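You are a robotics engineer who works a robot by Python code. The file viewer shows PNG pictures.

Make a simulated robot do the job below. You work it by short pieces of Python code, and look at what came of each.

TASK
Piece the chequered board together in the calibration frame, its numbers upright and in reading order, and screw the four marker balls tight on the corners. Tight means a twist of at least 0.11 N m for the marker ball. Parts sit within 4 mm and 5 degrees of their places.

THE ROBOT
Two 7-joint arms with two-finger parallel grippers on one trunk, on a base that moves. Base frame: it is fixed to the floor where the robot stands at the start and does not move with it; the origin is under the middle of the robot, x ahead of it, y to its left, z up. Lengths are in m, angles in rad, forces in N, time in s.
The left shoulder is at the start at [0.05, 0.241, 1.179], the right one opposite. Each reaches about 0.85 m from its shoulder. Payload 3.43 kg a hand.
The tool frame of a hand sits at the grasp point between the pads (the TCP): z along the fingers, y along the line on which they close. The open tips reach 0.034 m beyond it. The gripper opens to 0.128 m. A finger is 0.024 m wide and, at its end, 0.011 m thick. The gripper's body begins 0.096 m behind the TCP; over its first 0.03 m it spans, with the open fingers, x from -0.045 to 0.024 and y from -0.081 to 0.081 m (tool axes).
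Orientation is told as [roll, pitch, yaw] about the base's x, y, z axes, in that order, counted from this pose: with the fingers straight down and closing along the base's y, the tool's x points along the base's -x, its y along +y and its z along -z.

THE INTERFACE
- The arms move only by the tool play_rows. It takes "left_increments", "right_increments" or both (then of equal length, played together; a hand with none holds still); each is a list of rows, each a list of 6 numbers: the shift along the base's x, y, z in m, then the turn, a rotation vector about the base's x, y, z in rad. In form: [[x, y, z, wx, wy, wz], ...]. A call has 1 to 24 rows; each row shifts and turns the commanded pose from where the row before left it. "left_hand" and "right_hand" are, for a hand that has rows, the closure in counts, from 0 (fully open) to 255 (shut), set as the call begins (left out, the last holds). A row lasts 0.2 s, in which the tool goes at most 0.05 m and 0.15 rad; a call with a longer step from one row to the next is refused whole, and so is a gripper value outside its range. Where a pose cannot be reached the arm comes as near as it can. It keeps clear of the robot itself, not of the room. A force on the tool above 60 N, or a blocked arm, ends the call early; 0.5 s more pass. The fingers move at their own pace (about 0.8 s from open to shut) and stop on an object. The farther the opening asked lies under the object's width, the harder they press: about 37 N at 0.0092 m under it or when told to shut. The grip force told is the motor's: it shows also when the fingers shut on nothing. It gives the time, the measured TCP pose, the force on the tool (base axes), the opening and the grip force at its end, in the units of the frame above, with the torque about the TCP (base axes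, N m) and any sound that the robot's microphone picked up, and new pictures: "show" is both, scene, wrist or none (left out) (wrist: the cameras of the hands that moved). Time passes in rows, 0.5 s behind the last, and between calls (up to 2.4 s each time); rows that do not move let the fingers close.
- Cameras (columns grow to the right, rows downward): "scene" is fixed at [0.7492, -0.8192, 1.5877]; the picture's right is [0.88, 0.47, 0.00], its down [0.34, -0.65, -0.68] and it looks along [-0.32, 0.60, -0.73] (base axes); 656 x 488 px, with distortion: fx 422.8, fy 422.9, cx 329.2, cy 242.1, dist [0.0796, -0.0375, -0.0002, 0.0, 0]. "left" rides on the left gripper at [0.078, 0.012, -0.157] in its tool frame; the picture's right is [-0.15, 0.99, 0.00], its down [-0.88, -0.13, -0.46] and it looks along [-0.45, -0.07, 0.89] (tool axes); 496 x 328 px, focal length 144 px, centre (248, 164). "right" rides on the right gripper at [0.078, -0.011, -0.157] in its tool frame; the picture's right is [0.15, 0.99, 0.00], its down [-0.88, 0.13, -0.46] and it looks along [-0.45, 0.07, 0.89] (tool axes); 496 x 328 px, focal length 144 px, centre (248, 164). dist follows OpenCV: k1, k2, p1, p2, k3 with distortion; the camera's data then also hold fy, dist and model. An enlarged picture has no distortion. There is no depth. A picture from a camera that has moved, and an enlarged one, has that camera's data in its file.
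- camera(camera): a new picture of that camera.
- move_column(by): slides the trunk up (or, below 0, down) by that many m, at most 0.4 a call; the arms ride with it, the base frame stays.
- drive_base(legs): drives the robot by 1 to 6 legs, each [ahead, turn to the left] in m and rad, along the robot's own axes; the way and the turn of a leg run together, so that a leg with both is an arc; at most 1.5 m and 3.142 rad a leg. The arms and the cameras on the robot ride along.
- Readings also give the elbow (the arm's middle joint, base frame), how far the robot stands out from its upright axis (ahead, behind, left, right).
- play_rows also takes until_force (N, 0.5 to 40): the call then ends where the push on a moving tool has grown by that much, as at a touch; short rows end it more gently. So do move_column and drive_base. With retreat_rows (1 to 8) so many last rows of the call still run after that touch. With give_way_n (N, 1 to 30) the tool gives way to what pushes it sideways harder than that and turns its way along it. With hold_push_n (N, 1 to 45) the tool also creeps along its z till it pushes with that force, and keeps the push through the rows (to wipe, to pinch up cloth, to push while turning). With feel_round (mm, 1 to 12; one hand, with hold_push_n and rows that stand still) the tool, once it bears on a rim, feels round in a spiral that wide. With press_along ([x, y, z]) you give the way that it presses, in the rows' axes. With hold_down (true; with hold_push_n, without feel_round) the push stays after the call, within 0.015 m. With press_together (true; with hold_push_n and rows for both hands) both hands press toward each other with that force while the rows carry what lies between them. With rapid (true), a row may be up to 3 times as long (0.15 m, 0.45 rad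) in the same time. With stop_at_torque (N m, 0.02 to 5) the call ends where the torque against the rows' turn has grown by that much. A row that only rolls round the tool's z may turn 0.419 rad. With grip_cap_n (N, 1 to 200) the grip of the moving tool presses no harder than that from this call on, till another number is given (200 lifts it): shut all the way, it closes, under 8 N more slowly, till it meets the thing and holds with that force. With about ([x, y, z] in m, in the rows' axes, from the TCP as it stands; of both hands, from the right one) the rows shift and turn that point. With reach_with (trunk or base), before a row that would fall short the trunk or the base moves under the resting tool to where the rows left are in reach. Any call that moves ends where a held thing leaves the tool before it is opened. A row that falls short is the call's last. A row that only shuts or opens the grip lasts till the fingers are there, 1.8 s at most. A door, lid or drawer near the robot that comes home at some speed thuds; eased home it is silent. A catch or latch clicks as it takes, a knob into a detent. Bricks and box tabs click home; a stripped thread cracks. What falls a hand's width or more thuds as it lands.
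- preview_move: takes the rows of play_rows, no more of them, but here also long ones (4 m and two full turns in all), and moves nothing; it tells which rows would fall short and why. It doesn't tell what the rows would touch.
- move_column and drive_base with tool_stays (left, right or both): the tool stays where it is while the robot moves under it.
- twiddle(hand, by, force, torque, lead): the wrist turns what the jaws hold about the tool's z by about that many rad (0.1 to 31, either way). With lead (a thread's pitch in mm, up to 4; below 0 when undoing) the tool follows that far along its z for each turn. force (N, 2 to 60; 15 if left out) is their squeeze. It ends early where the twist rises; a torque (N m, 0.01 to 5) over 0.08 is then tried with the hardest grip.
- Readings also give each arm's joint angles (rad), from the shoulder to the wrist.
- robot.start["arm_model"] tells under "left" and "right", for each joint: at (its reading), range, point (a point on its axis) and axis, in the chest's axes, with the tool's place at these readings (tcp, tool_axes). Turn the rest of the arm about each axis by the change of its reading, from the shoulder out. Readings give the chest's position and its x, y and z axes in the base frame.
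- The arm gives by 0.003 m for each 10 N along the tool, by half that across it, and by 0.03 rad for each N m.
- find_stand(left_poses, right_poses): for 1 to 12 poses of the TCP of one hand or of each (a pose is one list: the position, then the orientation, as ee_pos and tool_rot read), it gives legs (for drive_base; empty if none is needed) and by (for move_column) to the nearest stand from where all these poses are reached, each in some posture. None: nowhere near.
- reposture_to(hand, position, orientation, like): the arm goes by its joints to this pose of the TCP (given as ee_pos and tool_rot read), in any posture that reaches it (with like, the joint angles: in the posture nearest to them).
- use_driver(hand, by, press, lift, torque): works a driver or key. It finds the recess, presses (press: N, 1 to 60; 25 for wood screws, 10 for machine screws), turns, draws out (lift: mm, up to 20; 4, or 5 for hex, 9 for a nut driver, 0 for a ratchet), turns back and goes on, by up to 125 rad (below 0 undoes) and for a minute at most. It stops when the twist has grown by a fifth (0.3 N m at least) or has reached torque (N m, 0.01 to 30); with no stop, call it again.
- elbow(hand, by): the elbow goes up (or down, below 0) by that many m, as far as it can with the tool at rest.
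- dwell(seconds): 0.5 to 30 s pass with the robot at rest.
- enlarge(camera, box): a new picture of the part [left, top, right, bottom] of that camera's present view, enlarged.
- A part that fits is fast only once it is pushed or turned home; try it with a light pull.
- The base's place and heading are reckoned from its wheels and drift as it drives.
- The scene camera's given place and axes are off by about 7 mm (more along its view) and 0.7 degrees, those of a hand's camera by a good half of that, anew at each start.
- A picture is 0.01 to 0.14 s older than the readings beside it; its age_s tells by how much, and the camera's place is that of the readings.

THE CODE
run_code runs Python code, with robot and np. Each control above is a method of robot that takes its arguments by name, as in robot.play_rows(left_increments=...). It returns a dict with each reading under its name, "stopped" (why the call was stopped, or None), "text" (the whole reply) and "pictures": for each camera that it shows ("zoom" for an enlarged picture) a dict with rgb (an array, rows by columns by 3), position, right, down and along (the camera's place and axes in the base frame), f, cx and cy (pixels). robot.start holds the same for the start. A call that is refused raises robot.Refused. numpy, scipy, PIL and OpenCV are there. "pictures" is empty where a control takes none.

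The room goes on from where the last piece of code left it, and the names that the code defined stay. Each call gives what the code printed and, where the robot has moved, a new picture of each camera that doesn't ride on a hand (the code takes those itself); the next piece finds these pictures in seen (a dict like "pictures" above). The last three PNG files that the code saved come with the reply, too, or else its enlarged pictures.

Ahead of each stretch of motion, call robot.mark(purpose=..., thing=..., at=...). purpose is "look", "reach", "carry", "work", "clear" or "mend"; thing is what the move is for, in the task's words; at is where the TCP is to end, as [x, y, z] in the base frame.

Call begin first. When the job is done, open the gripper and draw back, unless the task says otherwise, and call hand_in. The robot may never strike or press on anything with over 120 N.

Request:
begin()

```text
The code runs in /workdir/runs/start0.
time_s: 0.0
left_ee_pos: [0.4354, 0.067, 1.0989]
left_tool_rot: [0.0, -0.001, 0.001]
left_ft_force: [0.5, 0.8, 0.6]
left_wrist_torque: [0.01, -0.04, 0.0]
left_finger_gap: 0.1279
left_finger_force: 0.0
left_joint angles: [1.974, 0.391, -1.593, 1.611, -1.192, 1.684, -1.902]
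left_elbow: [0.3213, 0.3433, 1.2922]
right_ee_pos: [0.2818, -0.5422, 1.0634]
right_tool_rot: [0.0, 0.0, 0.002]
right_ft_force: [0.1, 0.7, 0.0]
right_wrist_torque: [-0.01, -0.01, -0.05]
right_finger_gap: 0.1281
right_finger_force: 0.1
right_joint angles: [1.873, -0.035, 1.424, 1.847, 1.237, 1.634, 1.295]
right_elbow: [0.3483, -0.2467, 1.2749]
trunk travel left (down, up): [-0.35, 0.051]
robot x, y, heading: [-0.0, -0.0004, 0.001]
stands out: [0.481, 0.28, 0.398, 0.624]
chest position: [-0.001, 0.0005, 1.1793]
chest axes: [[1.0, 0.0, 0.0], [0.0, 1.0, 0.0], [0.0, 0.0, 1.0]]
at 0 s; pictures: scene
```

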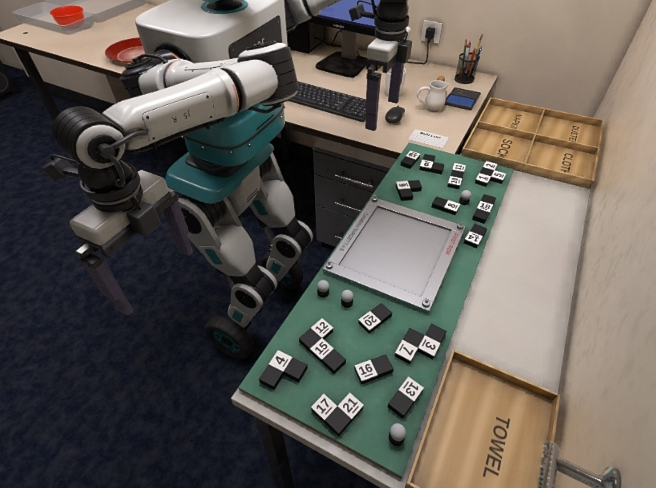

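```python
import numpy as np, cv2
from PIL import Image
print(robot.start.keys())
print(robot.start["arm_model"])
for k,v in robot.start["pictures"].items():
    print(k,{a:b for a,b in v.items() if a!='rgb'})
def save(p,name,s=1):
    im=Image.fromarray(np.asarray(p['rgb']).astype(np.uint8))
    if s!=1: im=im.resize((int(im.width*s),int(im.height*s)),Image.LANCZOS)
    im.save(name)
r=robot.enlarge(camera="scene",box=[230,270,470,480]); z1=r['pictures']['zoom']; save(z1,'z1.png')
print({a:b for a,b in z1.items() if a!='rgb'}, z1['rgb'].shape)
r=robot.enlarge(camera="scene",box=[380,130,530,260]); z2=r['pictures']['zoom']; save(z2,'z2.png')
r=robot.enlarge(camera="scene",box=[310,185,480,320]); z3=r['pictures']['zoom']; save(z3,'z3.png')
```

```text
dict_keys(['stopped', 'text', 'time_s', 'left_ee_pos', 'left_tool_rot', 'left_ft_force', 'left_wrist_torque', 'left_finger_gap', 'left_finger_force', 'left_joint angles', 'left_elbow', 'right_ee_pos', 'right_tool_rot', 'right_ft_force', 'right_wrist_torque', 'right_finger_gap', 'right_finger_force', 'right_joint angles', 'right_elbow', 'trunk travel left (down, up)', 'robot x, y, heading', 'stands out', 'chest position', 'chest axes', 'pictures', 'arm_model'])
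{'left': {'at': [1.97344, 0.39148, -1.59314, 1.61111, -1.19258, 1.68477, -1.90258], 'range': [[-1.15192, 2.96706], [-0.40143, 2.56563], [-2.56563, 2.56563], [0.03491, 2.51327], [-2.86234, 2.86234], [-2.00713, 2.00713], [-3.00197, 3.00197]], 'point': [[0.05, 0.1767, 0.0], [0.05, 0.2411, 0.0], [0.1291, 0.2766, 0.0337], [0.3208, 0.341, 0.1149], [0.3693, 0.2577, 0.1332], [0.4357, 0.0662, 0.1565], [0.4357, 0.0662, 0.1015]], 'axis': [[0.0, -1.0, 0.0], [-0.3918, 0.0, 0.92], [-0.8504, -0.3816, -0.3622], [0.3839, 0.0206, -0.9231], [-0.3251, 0.9387, -0.1143], [0.9449, 0.3273, 0.0002], [-0.0004, 0.0005, 1.0]], 'slides': [False, False, False, False, False, False, False], 'tcp': [0.4358, 0.0661, -0.0795], 'tool_axes': [[-1.0, -0.0016, -0.0004], [-0.0016, 1.0, -0.0005], [0.0004, -0.0005, -1.0]]}, 'right': {'at': [1.87361, -0.03526, 1.42384, 1.84708, 1.23657, 1.63328, 1.29521], 'range': [[-1.15192, 2.96706], [-0.40143, 2.56563], [-2.56563, 2.56563], [0.03491, 2.51327], [-2.86234, 2.86234], [-2.00713, 2.00713], [-3.00197, 3.00197]], 'point': [[0.05, -0.1768, 0.0], [0.05, -0.2412, 0.0], [0.1387, -0.2379, 0.0277], [0.3455, -0.25, 0.0954], [0.3379, -0.3469, 0.108], [0.2828, -0.5429, 0.1209], [0.2828, -0.543, 0.0659]], 'axis': [[0.0, -1.0, 0.0], [0.2982, 0.0, -0.9545], [0.9539, 0.0353, 0.298], [0.2999, -0.1463, -0.9427], [-0.2701, -0.9607, 0.0632], [0.9627, -0.2707, 0.0004], [0.0002, -0.0008, -1.0]], 'slides': [False, False, False, False, False, False, False], 'tcp': [0.2828, -0.5431, -0.1151], 'tool_axes': [[-1.0, -0.0015, -0.0002], [-0.0015, 1.0, -0.0008], [0.0002, -0.0008, -1.0]]}}
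scene {'position': array([ 0.7492, -0.8192,  1.5877]), 'right': array([0.8849, 0.4658, 0.    ]), 'down': array([ 0.3407, -0.6472, -0.6819]), 'along': array([-0.3177,  0.6034, -0.7314]), 'f': 422.8, 'cx': 329.2, 'cy': 242.1, 'fy': 422.9, 'dist': array([ 0.0796, -0.0375, -0.0002,  0.    ,  0.    ]), 'model': 'radial', 'age_s': 0.098}
right {'position': array([ 0.2049, -0.5547,  1.2203]), 'right': array([-0.1476,  0.989 , -0.0011]), 'down': array([0.88  , 0.1318, 0.4565]), 'along': array([ 0.4517,  0.0664, -0.8897]), 'f': 143.8, 'cx': 248.0, 'cy': 164.0, 'age_s': 0.089}
left {'position': array([0.3582, 0.0771, 1.2557]), 'right': array([ 0.1437,  0.9897, -0.0012]), 'down': array([ 0.8803, -0.1272,  0.4572]), 'along': array([ 0.4523, -0.0668, -0.8894]), 'f': 143.8, 'cx': 248.0, 'cy': 164.0, 'age_s': 0.098}
{'position': array([ 0.7492, -0.8192,  1.5877]), 'right': array([0.8849, 0.4658, 0.    ]), 'down': array([ 0.3407, -0.6472, -0.6819]), 'along': array([-0.3177,  0.6034, -0.7314]), 'f': 1006.0, 'cx': 279.3, 'cy': -65.9, 'age_s': 0.098} (489, 656, 3)
at 0 s; pictures: z1.png, z2.png, z3.png
```

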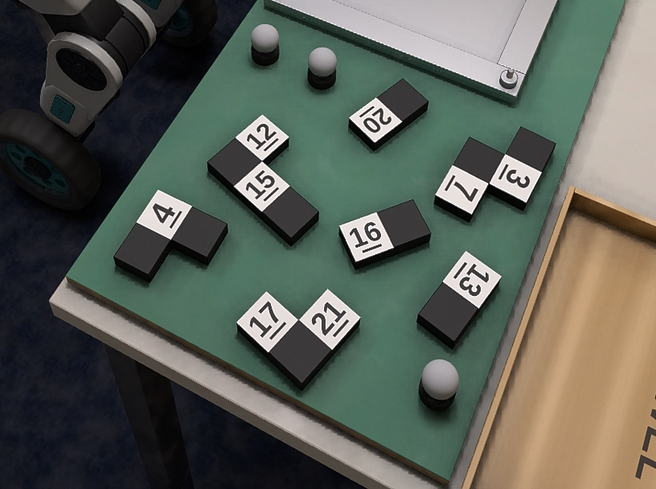

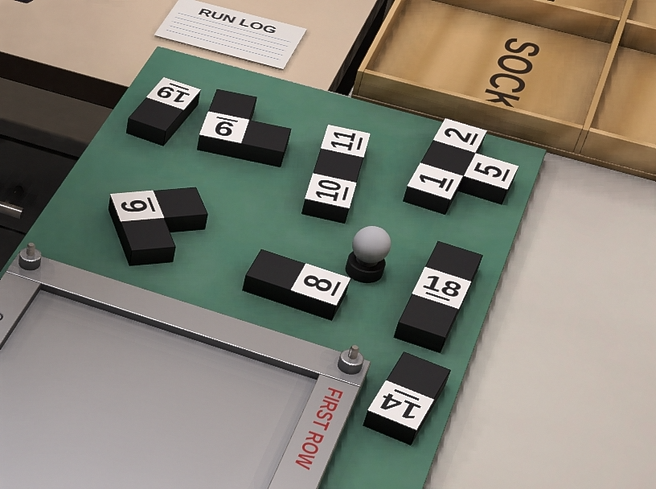

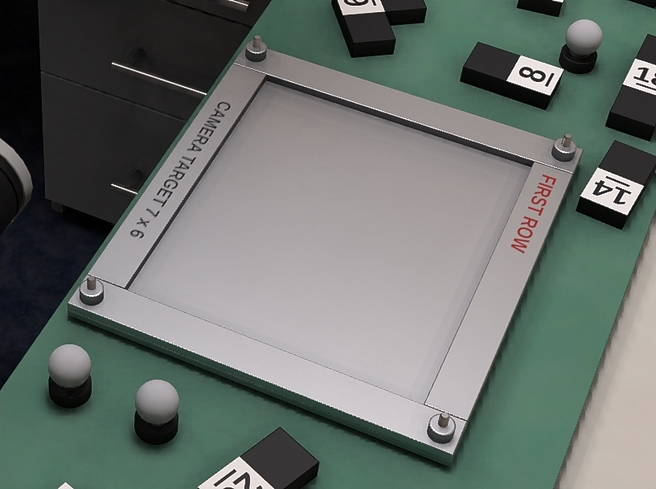

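```python
save(robot.start['pictures']['left'],'l.png',2)
save(robot.start['pictures']['right'],'r.png',2)
r=robot.enlarge(camera="left",box=[150,50,350,200]); save(r['pictures']['zoom'],'z3.png')
print(r['pictures']['zoom']['rgb'].shape)
```

```text
(328, 496, 3)
at 0 s; pictures: l.png, r.png, z3.png
```

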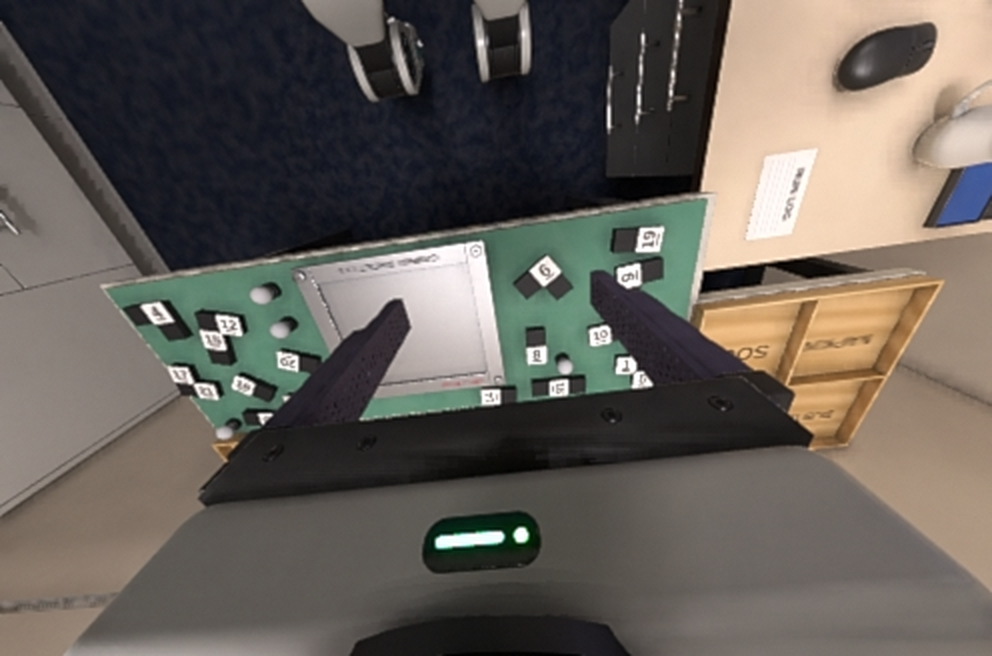

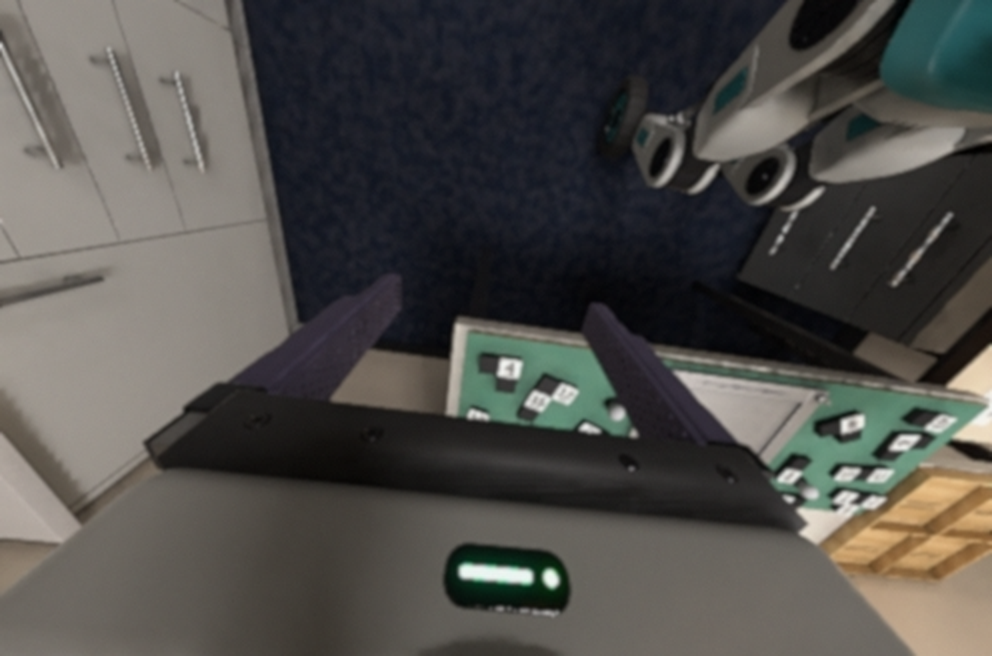

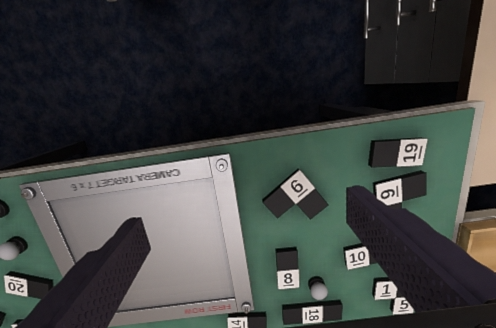

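```python
def ray(p,u,v):
    x=(u-p['cx'])/p['f']; y=(v-p['cy'])/p.get('fy',p['f'])
    if 'dist' in p and p.get('dist') is not None:
        K=np.array([[p['f'],0,p['cx']],[0,p.get('fy',p['f']),p['cy']],[0,0,1.]])
        x,y=cv2.undistortPoints(np.array([[[u,v]]],float),K,np.array(p['dist'],float))[0,0]
    d=np.array(p['along'])+x*np.array(p['right'])+y*np.array(p['down'])
    return np.array(p['position']),d/np.linalg.norm(d)
def onz(p,u,v,z):
    o,d=ray(p,u,v); return o+d*(z-o[2])/d[2]
def proj(p,X):
    X=np.asarray(X,float); D=X-np.array(p['position'])
    z=D@np.array(p['along']); x=D@np.array(p['right'])/z; y=D@np.array(p['down'])/z
    if 'dist' in p and p.get('dist') is not None:
        k=p['dist']; r2=x*x+y*y; s=1+k[0]*r2+k[1]*r2*r2+k[4]*r2**3
        x,y=x*s+2*k[2]*x*y+k[3]*(r2+2*x*x), y*s+k[2]*(r2+2*y*y)+2*k[3]*x*y
    return np.stack([p['cx']+p['f']*x,p['cy']+p.get('fy',p['f'])*y],-1)
def tri(*obs):
    A=np.zeros((3,3)); b=np.zeros(3)
    for p,u,v in obs:
        o,d=ray(p,u,v); M=np.eye(3)-np.outer(d,d); A+=M; b+=M@o
    X=np.linalg.solve(A,b)
    return X,[np.linalg.norm(np.cross(X-ray(p,u,v)[0],ray(p,u,v)[1])) for p,u,v in obs]
def zoom(cam,box):
    return robot.enlarge(camera=cam,box=[int(b) for b in box])['pictures']['zoom']
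zl=zoom('left',[140,110,264,200]); save(zl,'z1.png',2)
zs=zoom('scene',[315,190,475,320]); save(zs,'z2.png',1.5)
print({a:b for a,b in zl.items() if a!='rgb'})
```

```text
{'position': array([0.3582, 0.0771, 1.2557]), 'right': array([ 0.1437,  0.9897, -0.0012]), 'down': array([ 0.8803, -0.1272,  0.4572]), 'along': array([ 0.4523, -0.0668, -0.8894]), 'f': 524.2, 'cx': 415.6, 'cy': 196.8, 'age_s': 0.098}
at 0 s; pictures: z1.png, z2.png
```

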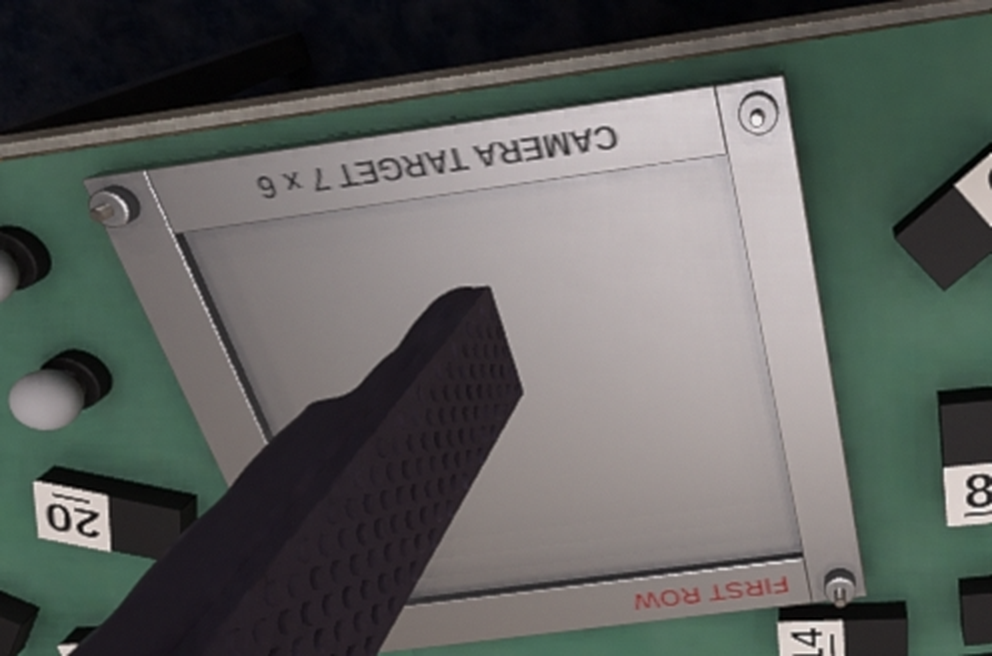

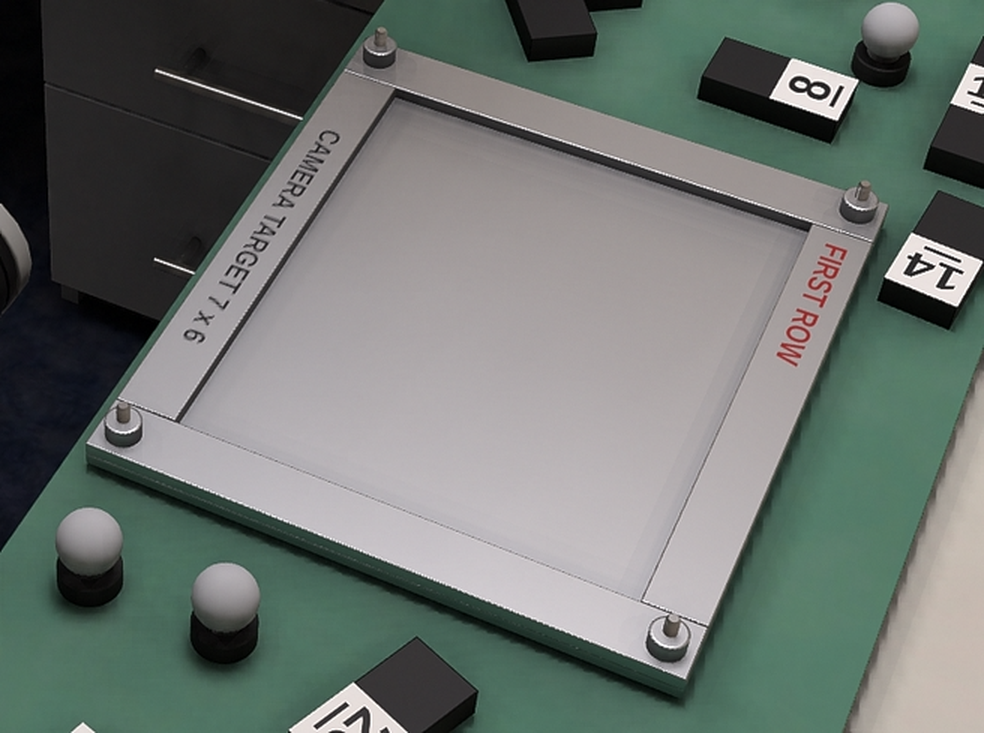

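```python
pairs={'inNL':((725,154),(393,88)),'inFL':((802,556),(812,224)),'inNR':((176,234),(177,420)),
 'studNL':((757,116),(380,31)),'studFL':((843,599),(864,184)),'studNR':((97,213),(123,406)),'outNR':((84,180),(87,443)),'outFL':((864,596),(887,205))}
for k,(a,b) in pairs.items():
    X,e=tri((zl,a[0]/2,a[1]/2),(zs,b[0]/1.5,b[1]/1.5)); print(k,X.round(4),np.round(e,4))
```

```text
inNL [0.4632 0.013  0.803 ] [0.003 0.003]
inFL [0.6725 0.013  0.8092] [0.0043 0.0043]
inNR [ 0.465  -0.2321  0.8104] [0.0007 0.0007]
studNL [0.4463 0.0314 0.8186] [0.0025 0.0025]
studFL [0.6883 0.0315 0.8269] [0.0053 0.0053]
studNR [ 0.4476 -0.249   0.8277] [0.001 0.001]
outNR [ 0.4366 -0.261   0.8103] [0.0012 0.0012]
outFL [0.7003 0.041  0.8107] [0.0055 0.0055]
at 0 s; pictures: none, as the robot has not moved
```

```python
def scene_tiles():
    T=[]
    for (l,t) in [(380,130),(440,135),(400,180),(440,190),(330,185),(370,230),(310,235),(420,250),(270,290),(340,290),(390,310),(235,345),(300,355),(360,375),(290,390),(340,405)]:
        T.append(zoom('scene',[l,t,l+109,t+81]))
    return T
def ortho(T,z,x0,x1,y0,y1,res=0.0005):
    # image: up=+x, left=+y
    xs=np.arange(x1,x0,-res); ys=np.arange(y1,y0,-res)
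    Xg,Yg=np.meshgrid(xs,ys,indexing='ij')
    P=np.stack([Xg,Yg,np.full_like(Xg,z)],-1)
    out=np.zeros(Xg.shape+(3,),np.uint8); best=np.full(Xg.shape,0.0)
    for p in T:
        uv=proj(p,P); H,W=p['rgb'].shape[:2]
        m=np.minimum(np.minimum(uv[...,0],W-1-uv[...,0]),np.minimum(uv[...,1],H-1-uv[...,1]))
        im=cv2.remap(np.asarray(p['rgb']).astype(np.uint8),uv[...,0].astype(np.float32),uv[...,1].astype(np.float32),cv2.INTER_CUBIC)
        s=m>best; out[s]=im[s]; best[s]=m[s]
    return out
def grid(out,x1,y1,res,step=0.05):
    out=out.copy(); H,W=out.shape[:2]
    for x in np.arange(np.floor(x1/step)*step,x1-H*res,-step):
        r=int(round((x1-x)/res)); cv2.line(out,(0,r),(12,r),(255,255,0),1); cv2.putText(out,'%.2f'%x,(14,r+4),0,0.4,(255,255,0),1)
    for y in np.arange(np.floor(y1/step)*step,y1-W*res,-step):
        c=int(round((y1-y)/res)); cv2.line(out,(c,0),(c,12),(255,255,0),1); cv2.putText(out,'%.2f'%y,(c-15,24),0,0.4,(255,255,0),1)
    return out
T0=scene_tiles()
Image.fromarray(grid(ortho(T0,0.815,0.38,0.82,-0.02,0.42),0.82,0.42,0.0005)).save('z1.png')
Image.fromarray(grid(ortho(T0,0.815,0.38,0.82,-0.64,-0.2),0.82,-0.2,0.0005)).save('z2.png')
Image.fromarray(grid(ortho(T0,0.815,0.38,0.82,-0.64,0.42,0.001),0.82,0.42,0.001)).save('z3.png')
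```

```text
at 0 s; pictures: z1.png, z2.png, z3.png
```

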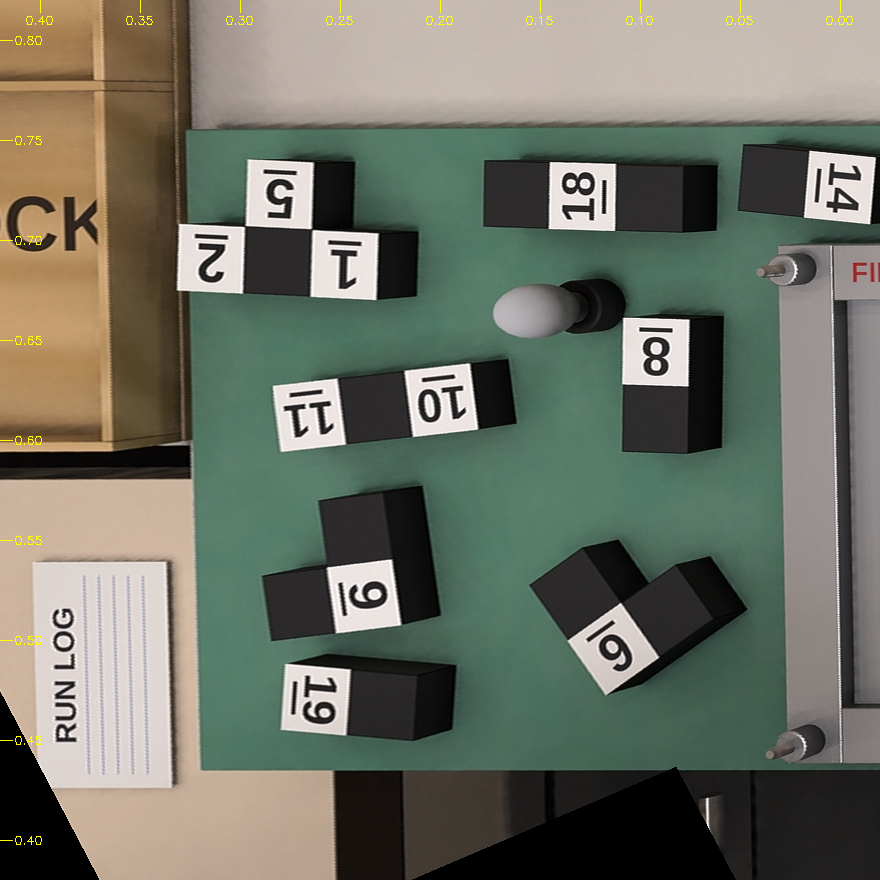

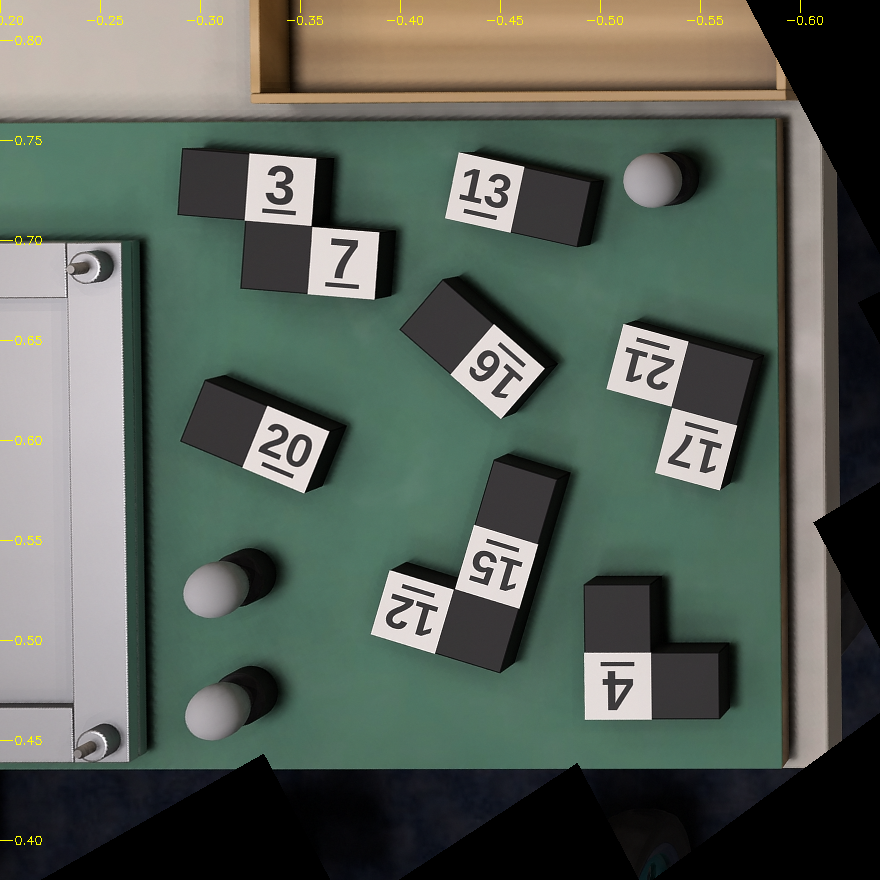

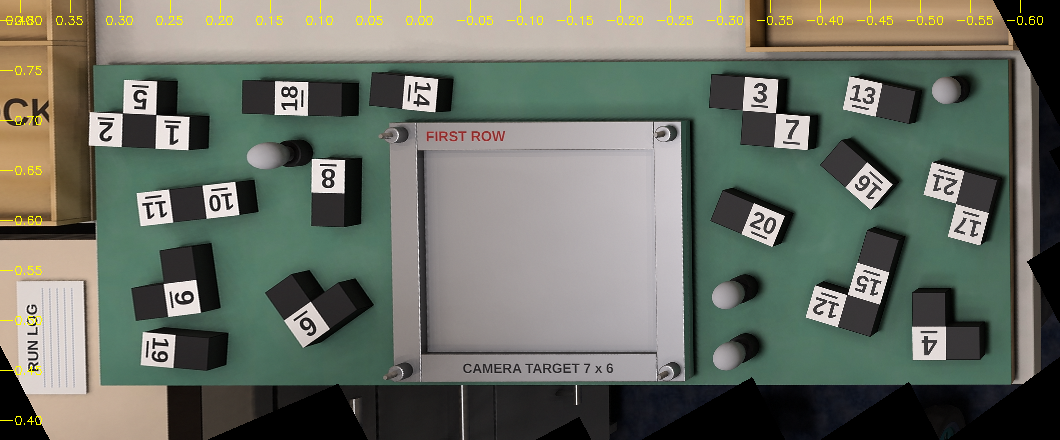

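```python
Lp=[[0.70,0.27,0.85,0,0,0],[0.73,0.02,0.85,0,0,0],[0.585,-0.19,0.85,0,0,0],[0.515,-0.22,0.85,0,0,0],[0.69,0.03,0.87,0,0,0],[0.45,0.03,0.87,0,0,0],[0.47,0.25,0.85,0,0,0]]
Rp=[[0.73,-0.54,0.87,0,0,0],[0.69,-0.25,0.87,0,0,0],[0.52,-0.02,0.85,0,0,0],[0.45,-0.25,0.87,0,0,0],[0.47,-0.33,0.87,0,0,0],[0.45,0.03,0.87,0,0,0]]
r=robot.find_stand(left_poses=Lp,right_poses=Rp); print(r['text'] if isinstance(r,dict) else r)
z=zoom('scene',[130,90,400,380]); save(z,'z1.png',1.5)
z=zoom('left',[130,0,380,130]); save(z,'z2.png',2)
z=zoom('right',[280,0,496,210]); save(z,'z3.png',2)
```

```text
legs: [[0.0, -0.464], [0.1677, 0.0], [0.0, 0.464]]
by: -0.1
at 0 s; pictures: scene, z1.png, z2.png, z3.png
```

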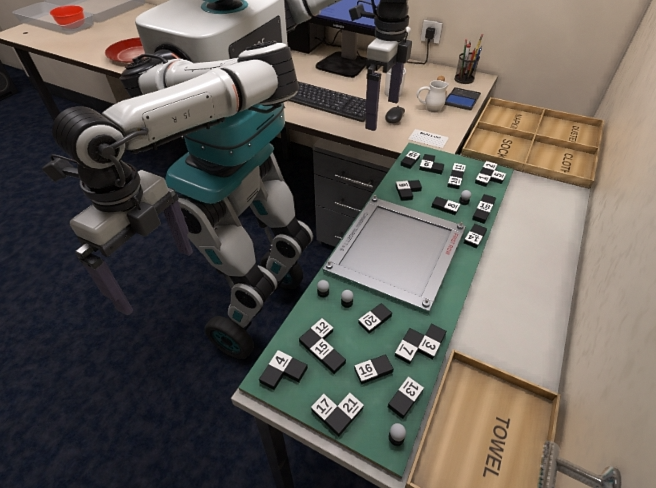

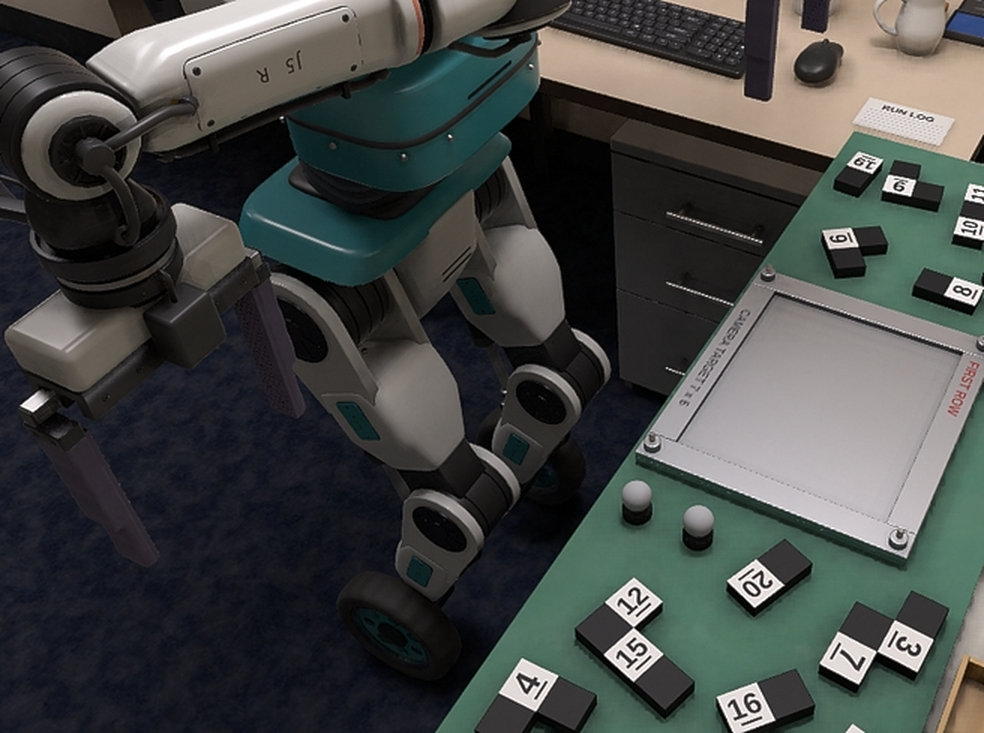

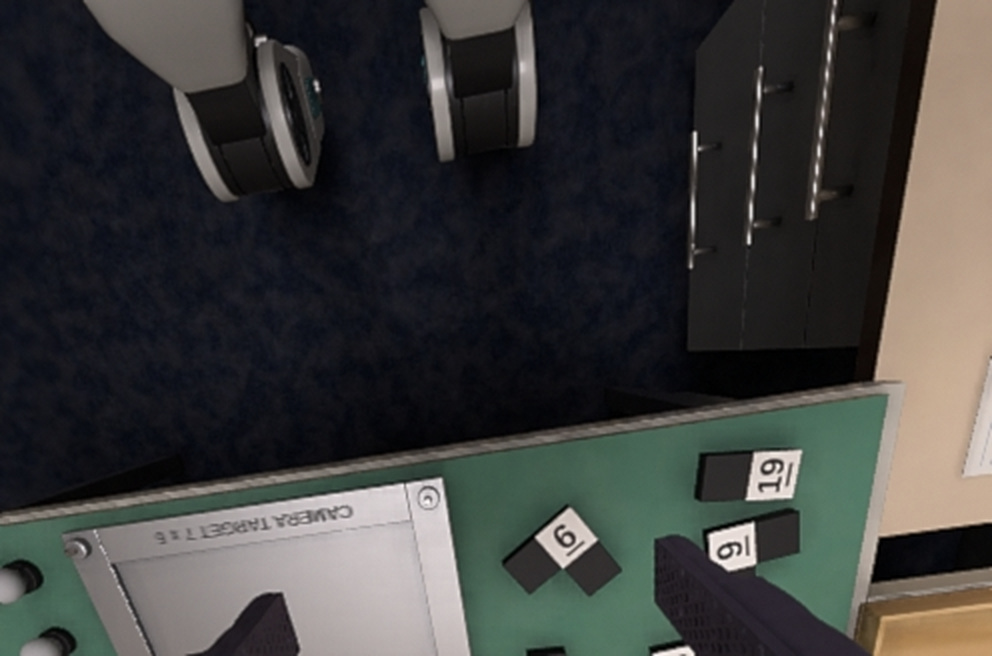

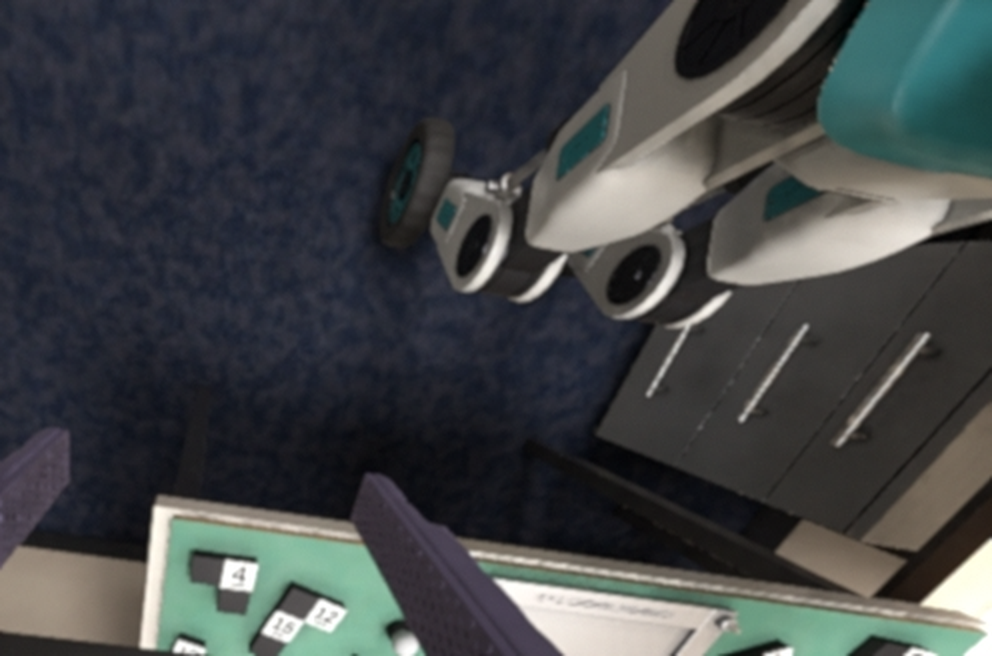

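```python
za=zoom('scene',[385,315,455,370]); save(za,'z1.png',1.5)
zb=zoom('scene',[305,250,375,315]); save(zb,'z2.png',1.5)
zc=zoom('scene',[365,400,435,455]); save(zc,'z3.png',1.5)
print(za['f'],zb['f'],zc['f'])
```

```text
3784.7 3188.8 3857.9
at 0 s; pictures: z1.png, z2.png, z3.png
```

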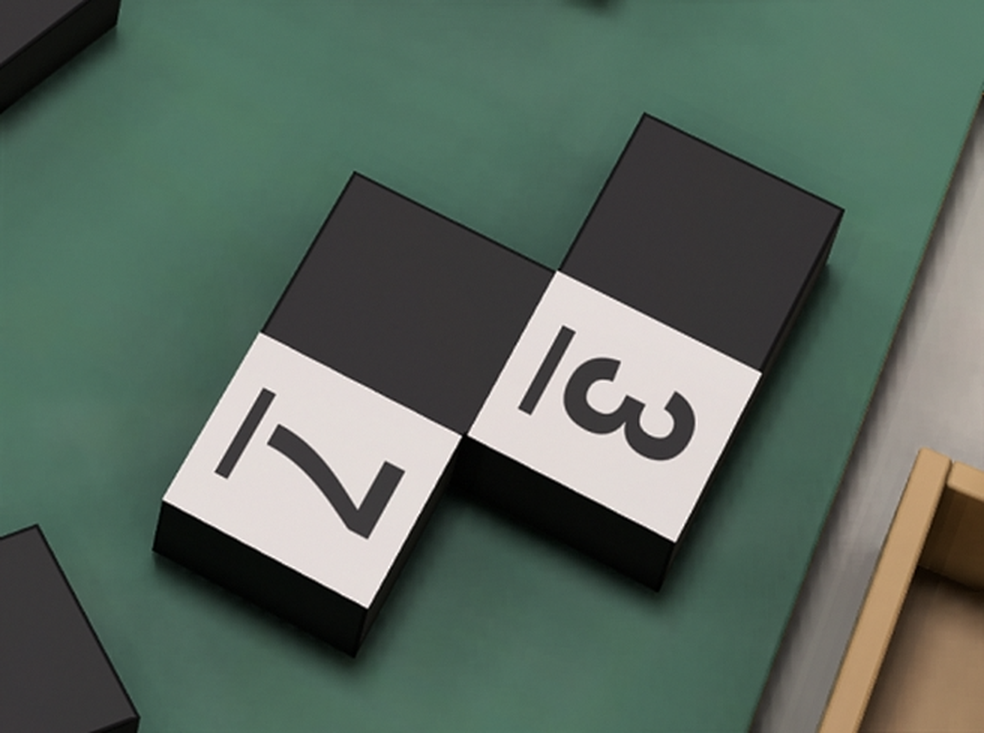

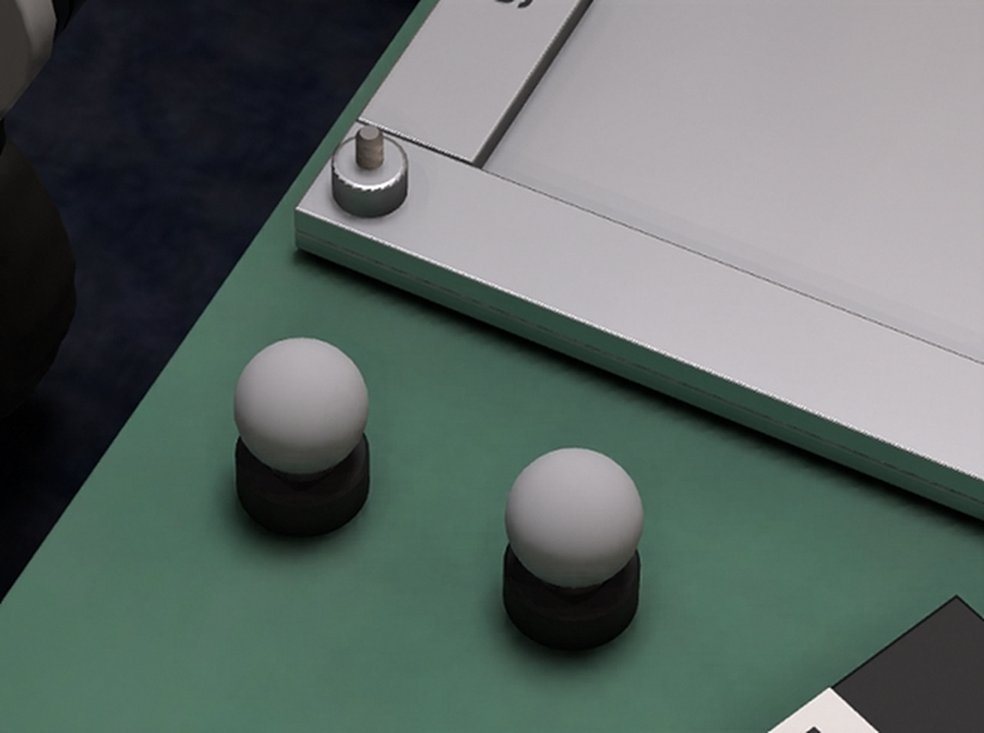

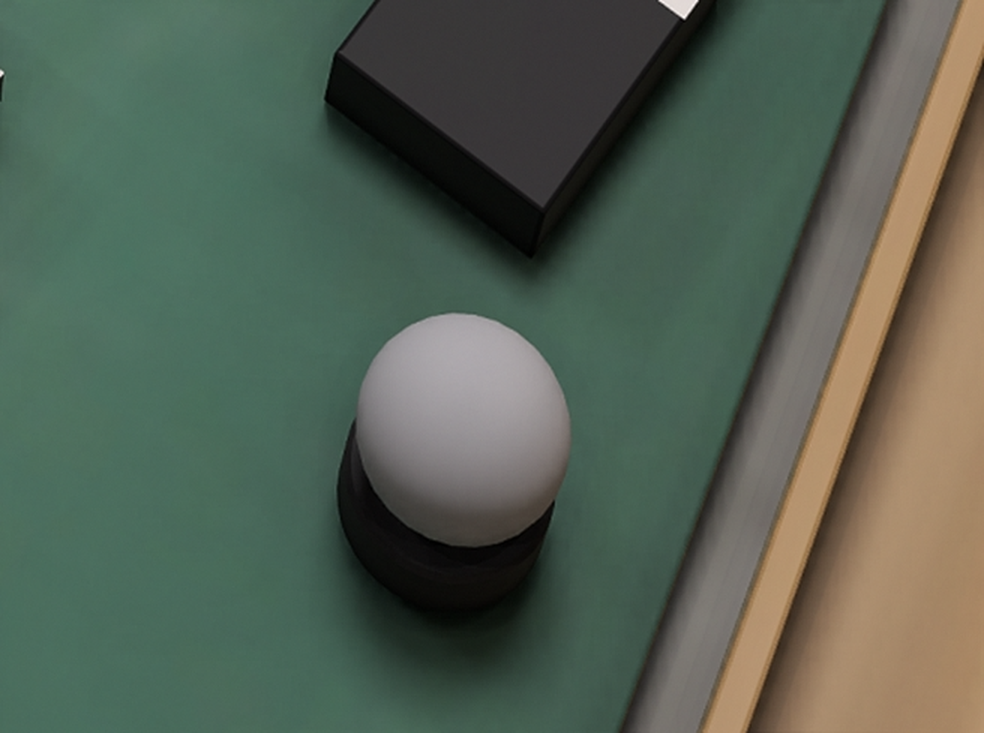

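```python
from scipy.optimize import least_squares
from scipy.spatial.transform import Rotation as Rot
from scipy.ndimage import map_coordinates, gaussian_filter1d
BOARD=["AAABBCC","DAEEBBC","DFFEGGG","HHFIIJK","HLMMNJK","HLOONNK"]
CELLS={}
for r_,row in enumerate(BOARD):
    for c_,ch in enumerate(row): CELLS.setdefault(ch,[]).append((r_,c_))
ANCH={'A':(0,0),'B':(0,4),'C':(0,6),'D':(2,0),'E':(1,3),'F':(2,2),'G':(2,4),'H':(3,1),'I':(3,3),'J':(3,5),'K':(4,6),'L':(5,1),'M':(4,2),'N':(4,4),'O':(5,3)}
NAME={'A':'1-2-5','B':'3-7','C':'4','D':'8','E':'6','F':'9','G':'10-11','H':'12-15','I':'13','J':'14','K':'18','L':'19','M':'16','N':'17-21','O':'20'}
ini={'A':(345,265,178),'K':(582,196,89.5),'J':(840,187,-94),'D':(655,352,180),'G':(441,399,186),'F':(364,596,-83),'E':(613,648,-145.6),'L':(315,700,-94)}
POSE={k:np.array([0.82-v[1]*0.0005,0.42-v[0]*0.0005,np.radians(v[2])]) for k,v in ini.items()}
ini={'B':(280,189,-3),'I':(485,193,-12),'M':(497,371,139),'N':(696,448,165),'O':(285,449,-22),'H':(413,612,163),'C':(617,686,180)}
POSE.update({k:np.array([0.82-v[1]*0.0005,-0.2-v[0]*0.0005,np.radians(v[2])]) for k,v in ini.items()})
G={'s':0.0335,'eo':0.0003,'ei':0.0,'z':0.815}
def wedges(k,s,eo,ei):
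    # white-cell edges in piece frame: (centre, outward normal, is_outer)
    out=[]; r0,c0=ANCH[k]
    for (r,c) in CELLS[k]:
        if (r+c)%2: continue
        ctr=np.array([-(r-r0)*s,-(c-c0)*s])
        for dr,dc in [(-1,0),(1,0),(0,-1),(0,1)]:
            n=np.array([-dr,-dc],float); outer=(r+dr,c+dc) not in CELLS[k]
            out.append((ctr+n*(s/2-(eo if outer else ei)),n,outer))
    return out
def R2(a): return np.array([[np.cos(a),-np.sin(a)],[np.sin(a),np.cos(a)]])
def corr_cam(p,d):
    # d: 3 rot (camera axes), 3 shift (camera axes)
    R=np.array([p['right'],p['down'],p['along']],float).T
    U,_,Vt=np.linalg.svd(R); R=U@Vt
    q=dict(p); R1=R@Rot.from_rotvec(d[:3]).as_matrix()
    q['position']=np.array(p['position'])+R@np.array(d[3:6]); q['right'],q['down'],q['along']=R1.T
    return q
def chan(p):
    if '_g' not in p: p['_g']=np.asarray(p['rgb']).astype(np.float32).min(-1)
    return p['_g']
def edge_pts(tiles,d,P,N,rng,minc=60,img=chan,sign=-1,lo=None):
    # P,N: 3D points and outward normals; returns normalised image coordinates of the edge (nan where none)
    res=np.full((len(P),2),np.nan); bestm=np.zeros(len(P))
    ts=np.linspace(-rng,rng,41)
    S=P[:,None,:]+ts[None,:,None]*N[:,None,:]
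    for p in tiles:
        q=corr_cam(p,d); uv=proj(q,S); H,W=p['rgb'].shape[:2]
        m=np.minimum(np.minimum(uv[...,0],W-1-uv[...,0]),np.minimum(uv[...,1],H-1-uv[...,1])).min(1)
        m=np.where((P-q['position'])@q['along']>0.02,m,-1)
        for i in np.where(m>1)[0]:
            if p['f']<=bestm[i]: continue
            v=map_coordinates(img(p),[uv[i,:,1],uv[i,:,0]],order=1)
            step=np.linalg.norm(uv[i,1]-uv[i,0])
            g=sign*gaussian_filter1d(v,max(0.8,0.7/step),order=1,mode='nearest')
            j=int(np.argmax(g))
            if j<3 or j>37: continue
            w=max(2,int(round(2.5/step))); a,b=max(0,j-w),min(40,j+w)
            if sign*(v[b]-v[a])<minc: continue
            if lo is not None and max(v[a],v[b])<lo: continue
            t=j+0.5*(g[j-1]-g[j+1])/(g[j-1]-2*g[j]+g[j+1])
            u=np.array([np.interp(t,np.arange(41),uv[i,:,0]),np.interp(t,np.arange(41),uv[i,:,1])])
            res[i]=[(u[0]-p['cx'])/p['f'],(u[1]-p['cy'])/p['f']]; bestm[i]=p['f']
    return res
def piece_obs(tiles,d,k,pose,z,rng=0.002,n=7):
    E=wedges(k,G['s'],G['eo'],G['ei']); R=R2(pose[2]); P=[];N=[];idx=[]
    for i,(c,nn,o) in enumerate(E):
        t=np.array([-nn[1],nn[0]])
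        for a in np.linspace(-0.4,0.4,n):
            P.append(np.r_[pose[:2]+R@(c+t*a*G['s']),z]); N.append(np.r_[R@nn,0]); idx.append(i)
    o=edge_pts(tiles,d,np.array(P),np.array(N),rng); ok=~np.isnan(o[:,0])
    return np.array(idx)[ok],o[ok]
def back(q,xy,z):
    D=q['along'][None]+xy[:,:1]*q['right'][None]+xy[:,1:]*q['down'][None]
    return q['position'][None]+D*((z-q['position'][2])/D[:,2])[:,None]
def piece_res(q,k,pose,z,ob,s=None,eo=None,ei=None):
    idx,xy=ob
    if len(idx)==0: return np.zeros(0)
    E=wedges(k,G['s'] if s is None else s,G['eo'] if eo is None else eo,G['ei'] if ei is None else ei)
    C=np.array([e[0] for e in E])[idx]; N=np.array([e[1] for e in E])[idx]
    L=(back(q,xy,z)[:,:2]-pose[:2])@R2(pose[2])
    return ((L-C)*N).sum(1)
KS=sorted(CELLS)
ds=np.zeros(6)
for it in range(2):
    OB={k:piece_obs(T0,ds,k,POSE[k],G['z'],0.002) for k in KS}
    def f(x):
        q=corr_cam(T0[0],np.r_[x[:3],0,0,0])
        out=[piece_res(q,k,x[6+3*i:9+3*i],G['z'],OB[k],x[3],x[4],x[5])/1e-4 for i,k in enumerate(KS)]
        return np.concatenate(out+[x[:3]/0.01])
    x0=np.r_[ds[:3],G['s'],G['eo'],G['ei'],np.concatenate([POSE[k] for k in KS])]
    so=least_squares(f,x0,loss='soft_l1',x_scale=0.001); x=so.x
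    ds[:3]=x[:3]; G['s'],G['eo'],G['ei']=x[3:6]
    for i,k in enumerate(KS): POSE[k]=x[6+3*i:9+3*i]
    print(np.degrees(x[:3]),G,np.std(so.fun),len(so.fun))
for k in KS: print(k,POSE[k][:2].round(4),np.degrees(POSE[k][2]).round(2),len(OB[k][0]))
```

```text
[ 0.83301098 -0.23697729  0.21992732] {'s': np.float64(0.034443428679414724), 'eo': np.float64(0.00022777410639194918), 'ei': np.float64(0.00021196097436160396), 'z': 0.815} 0.4076606444277475 585
[ 0.82788016 -0.22455912  0.20861763] {'s': np.float64(0.03444331818588657), 'eo': np.float64(0.0002259970950125112), 'ei': np.float64(0.00021554144136418666), 'z': 0.815} 0.40208262585714466 591
A [0.6778 0.2725] 177.36 84
B [ 0.7163 -0.3287] -4.55 56
C [ 0.4659 -0.4981] 180.34 28
D [0.6339 0.1128] 178.41 28
E [0.4825 0.137 ] -145.03 28
F [0.509  0.2651] -82.74 28
G [0.6092 0.2234] 186.54 56
H [ 0.5031 -0.3941] 163.19 56
I [ 0.7149 -0.432 ] -12.39 28
J [0.7173 0.0177] -95.7 28
K [0.7127 0.1493] 88.36 28
L [0.4561 0.2909] -94.77 28
M [ 0.6247 -0.438 ] 138.83 28
N [ 0.5858 -0.5382] 164.94 56
O [ 0.5851 -0.3305] -22.48 28
at 0 s; pictures: none, as the robot has not moved
```

```python
def zoom_at(cam,X,half,d=None,ref=None):
    p=ref if ref is not None else robot.start['pictures']['scene']
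    q=corr_cam(p,d) if d is not None else p
    u,v=proj(q,X); H,W=p['rgb'].shape[:2]; hw=half; hh=half*H/W
    u=min(max(u,hw),W-hw); v=min(max(v,hh),H-hh)
    return zoom(cam,[round(u-hw),round(v-hh),round(u+hw),round(v+hh)])
def sheet(ps,name,cols=2,s=1):
    ims=[np.asarray(p['rgb'] if isinstance(p,dict) else p).astype(np.uint8) for p in ps]
    H=max(i.shape[0] for i in ims); W=max(i.shape[1] for i in ims); rows=-(-len(ims)//cols)
    out=np.zeros((H*rows,W*cols,3),np.uint8)
    for n,i in enumerate(ims): out[(n//cols)*H:(n//cols)*H+i.shape[0],(n%cols)*W:(n%cols)*W+i.shape[1]]=i
    im=Image.fromarray(out)
    if s!=1: im=im.resize((int(im.width*s),int(im.height*s)),Image.LANCZOS)
    im.save(name)
ZC=[zoom('scene',b) for b in ([362,192,392,214],[443,217,473,239],[320,255,350,277],[412,289,442,311])]
sheet(ZC[:2],'z1.png'); sheet(ZC[2:],'z2.png')
print([z['rgb'].shape for z in ZC],[z['f'] for z in ZC])
```

```text
[(489, 656, 3), (489, 656, 3), (489, 656, 3), (489, 656, 3)] [6822.5, 6822.5, 6822.5, 6822.5]
at 0 s; pictures: z1.png, z2.png
```

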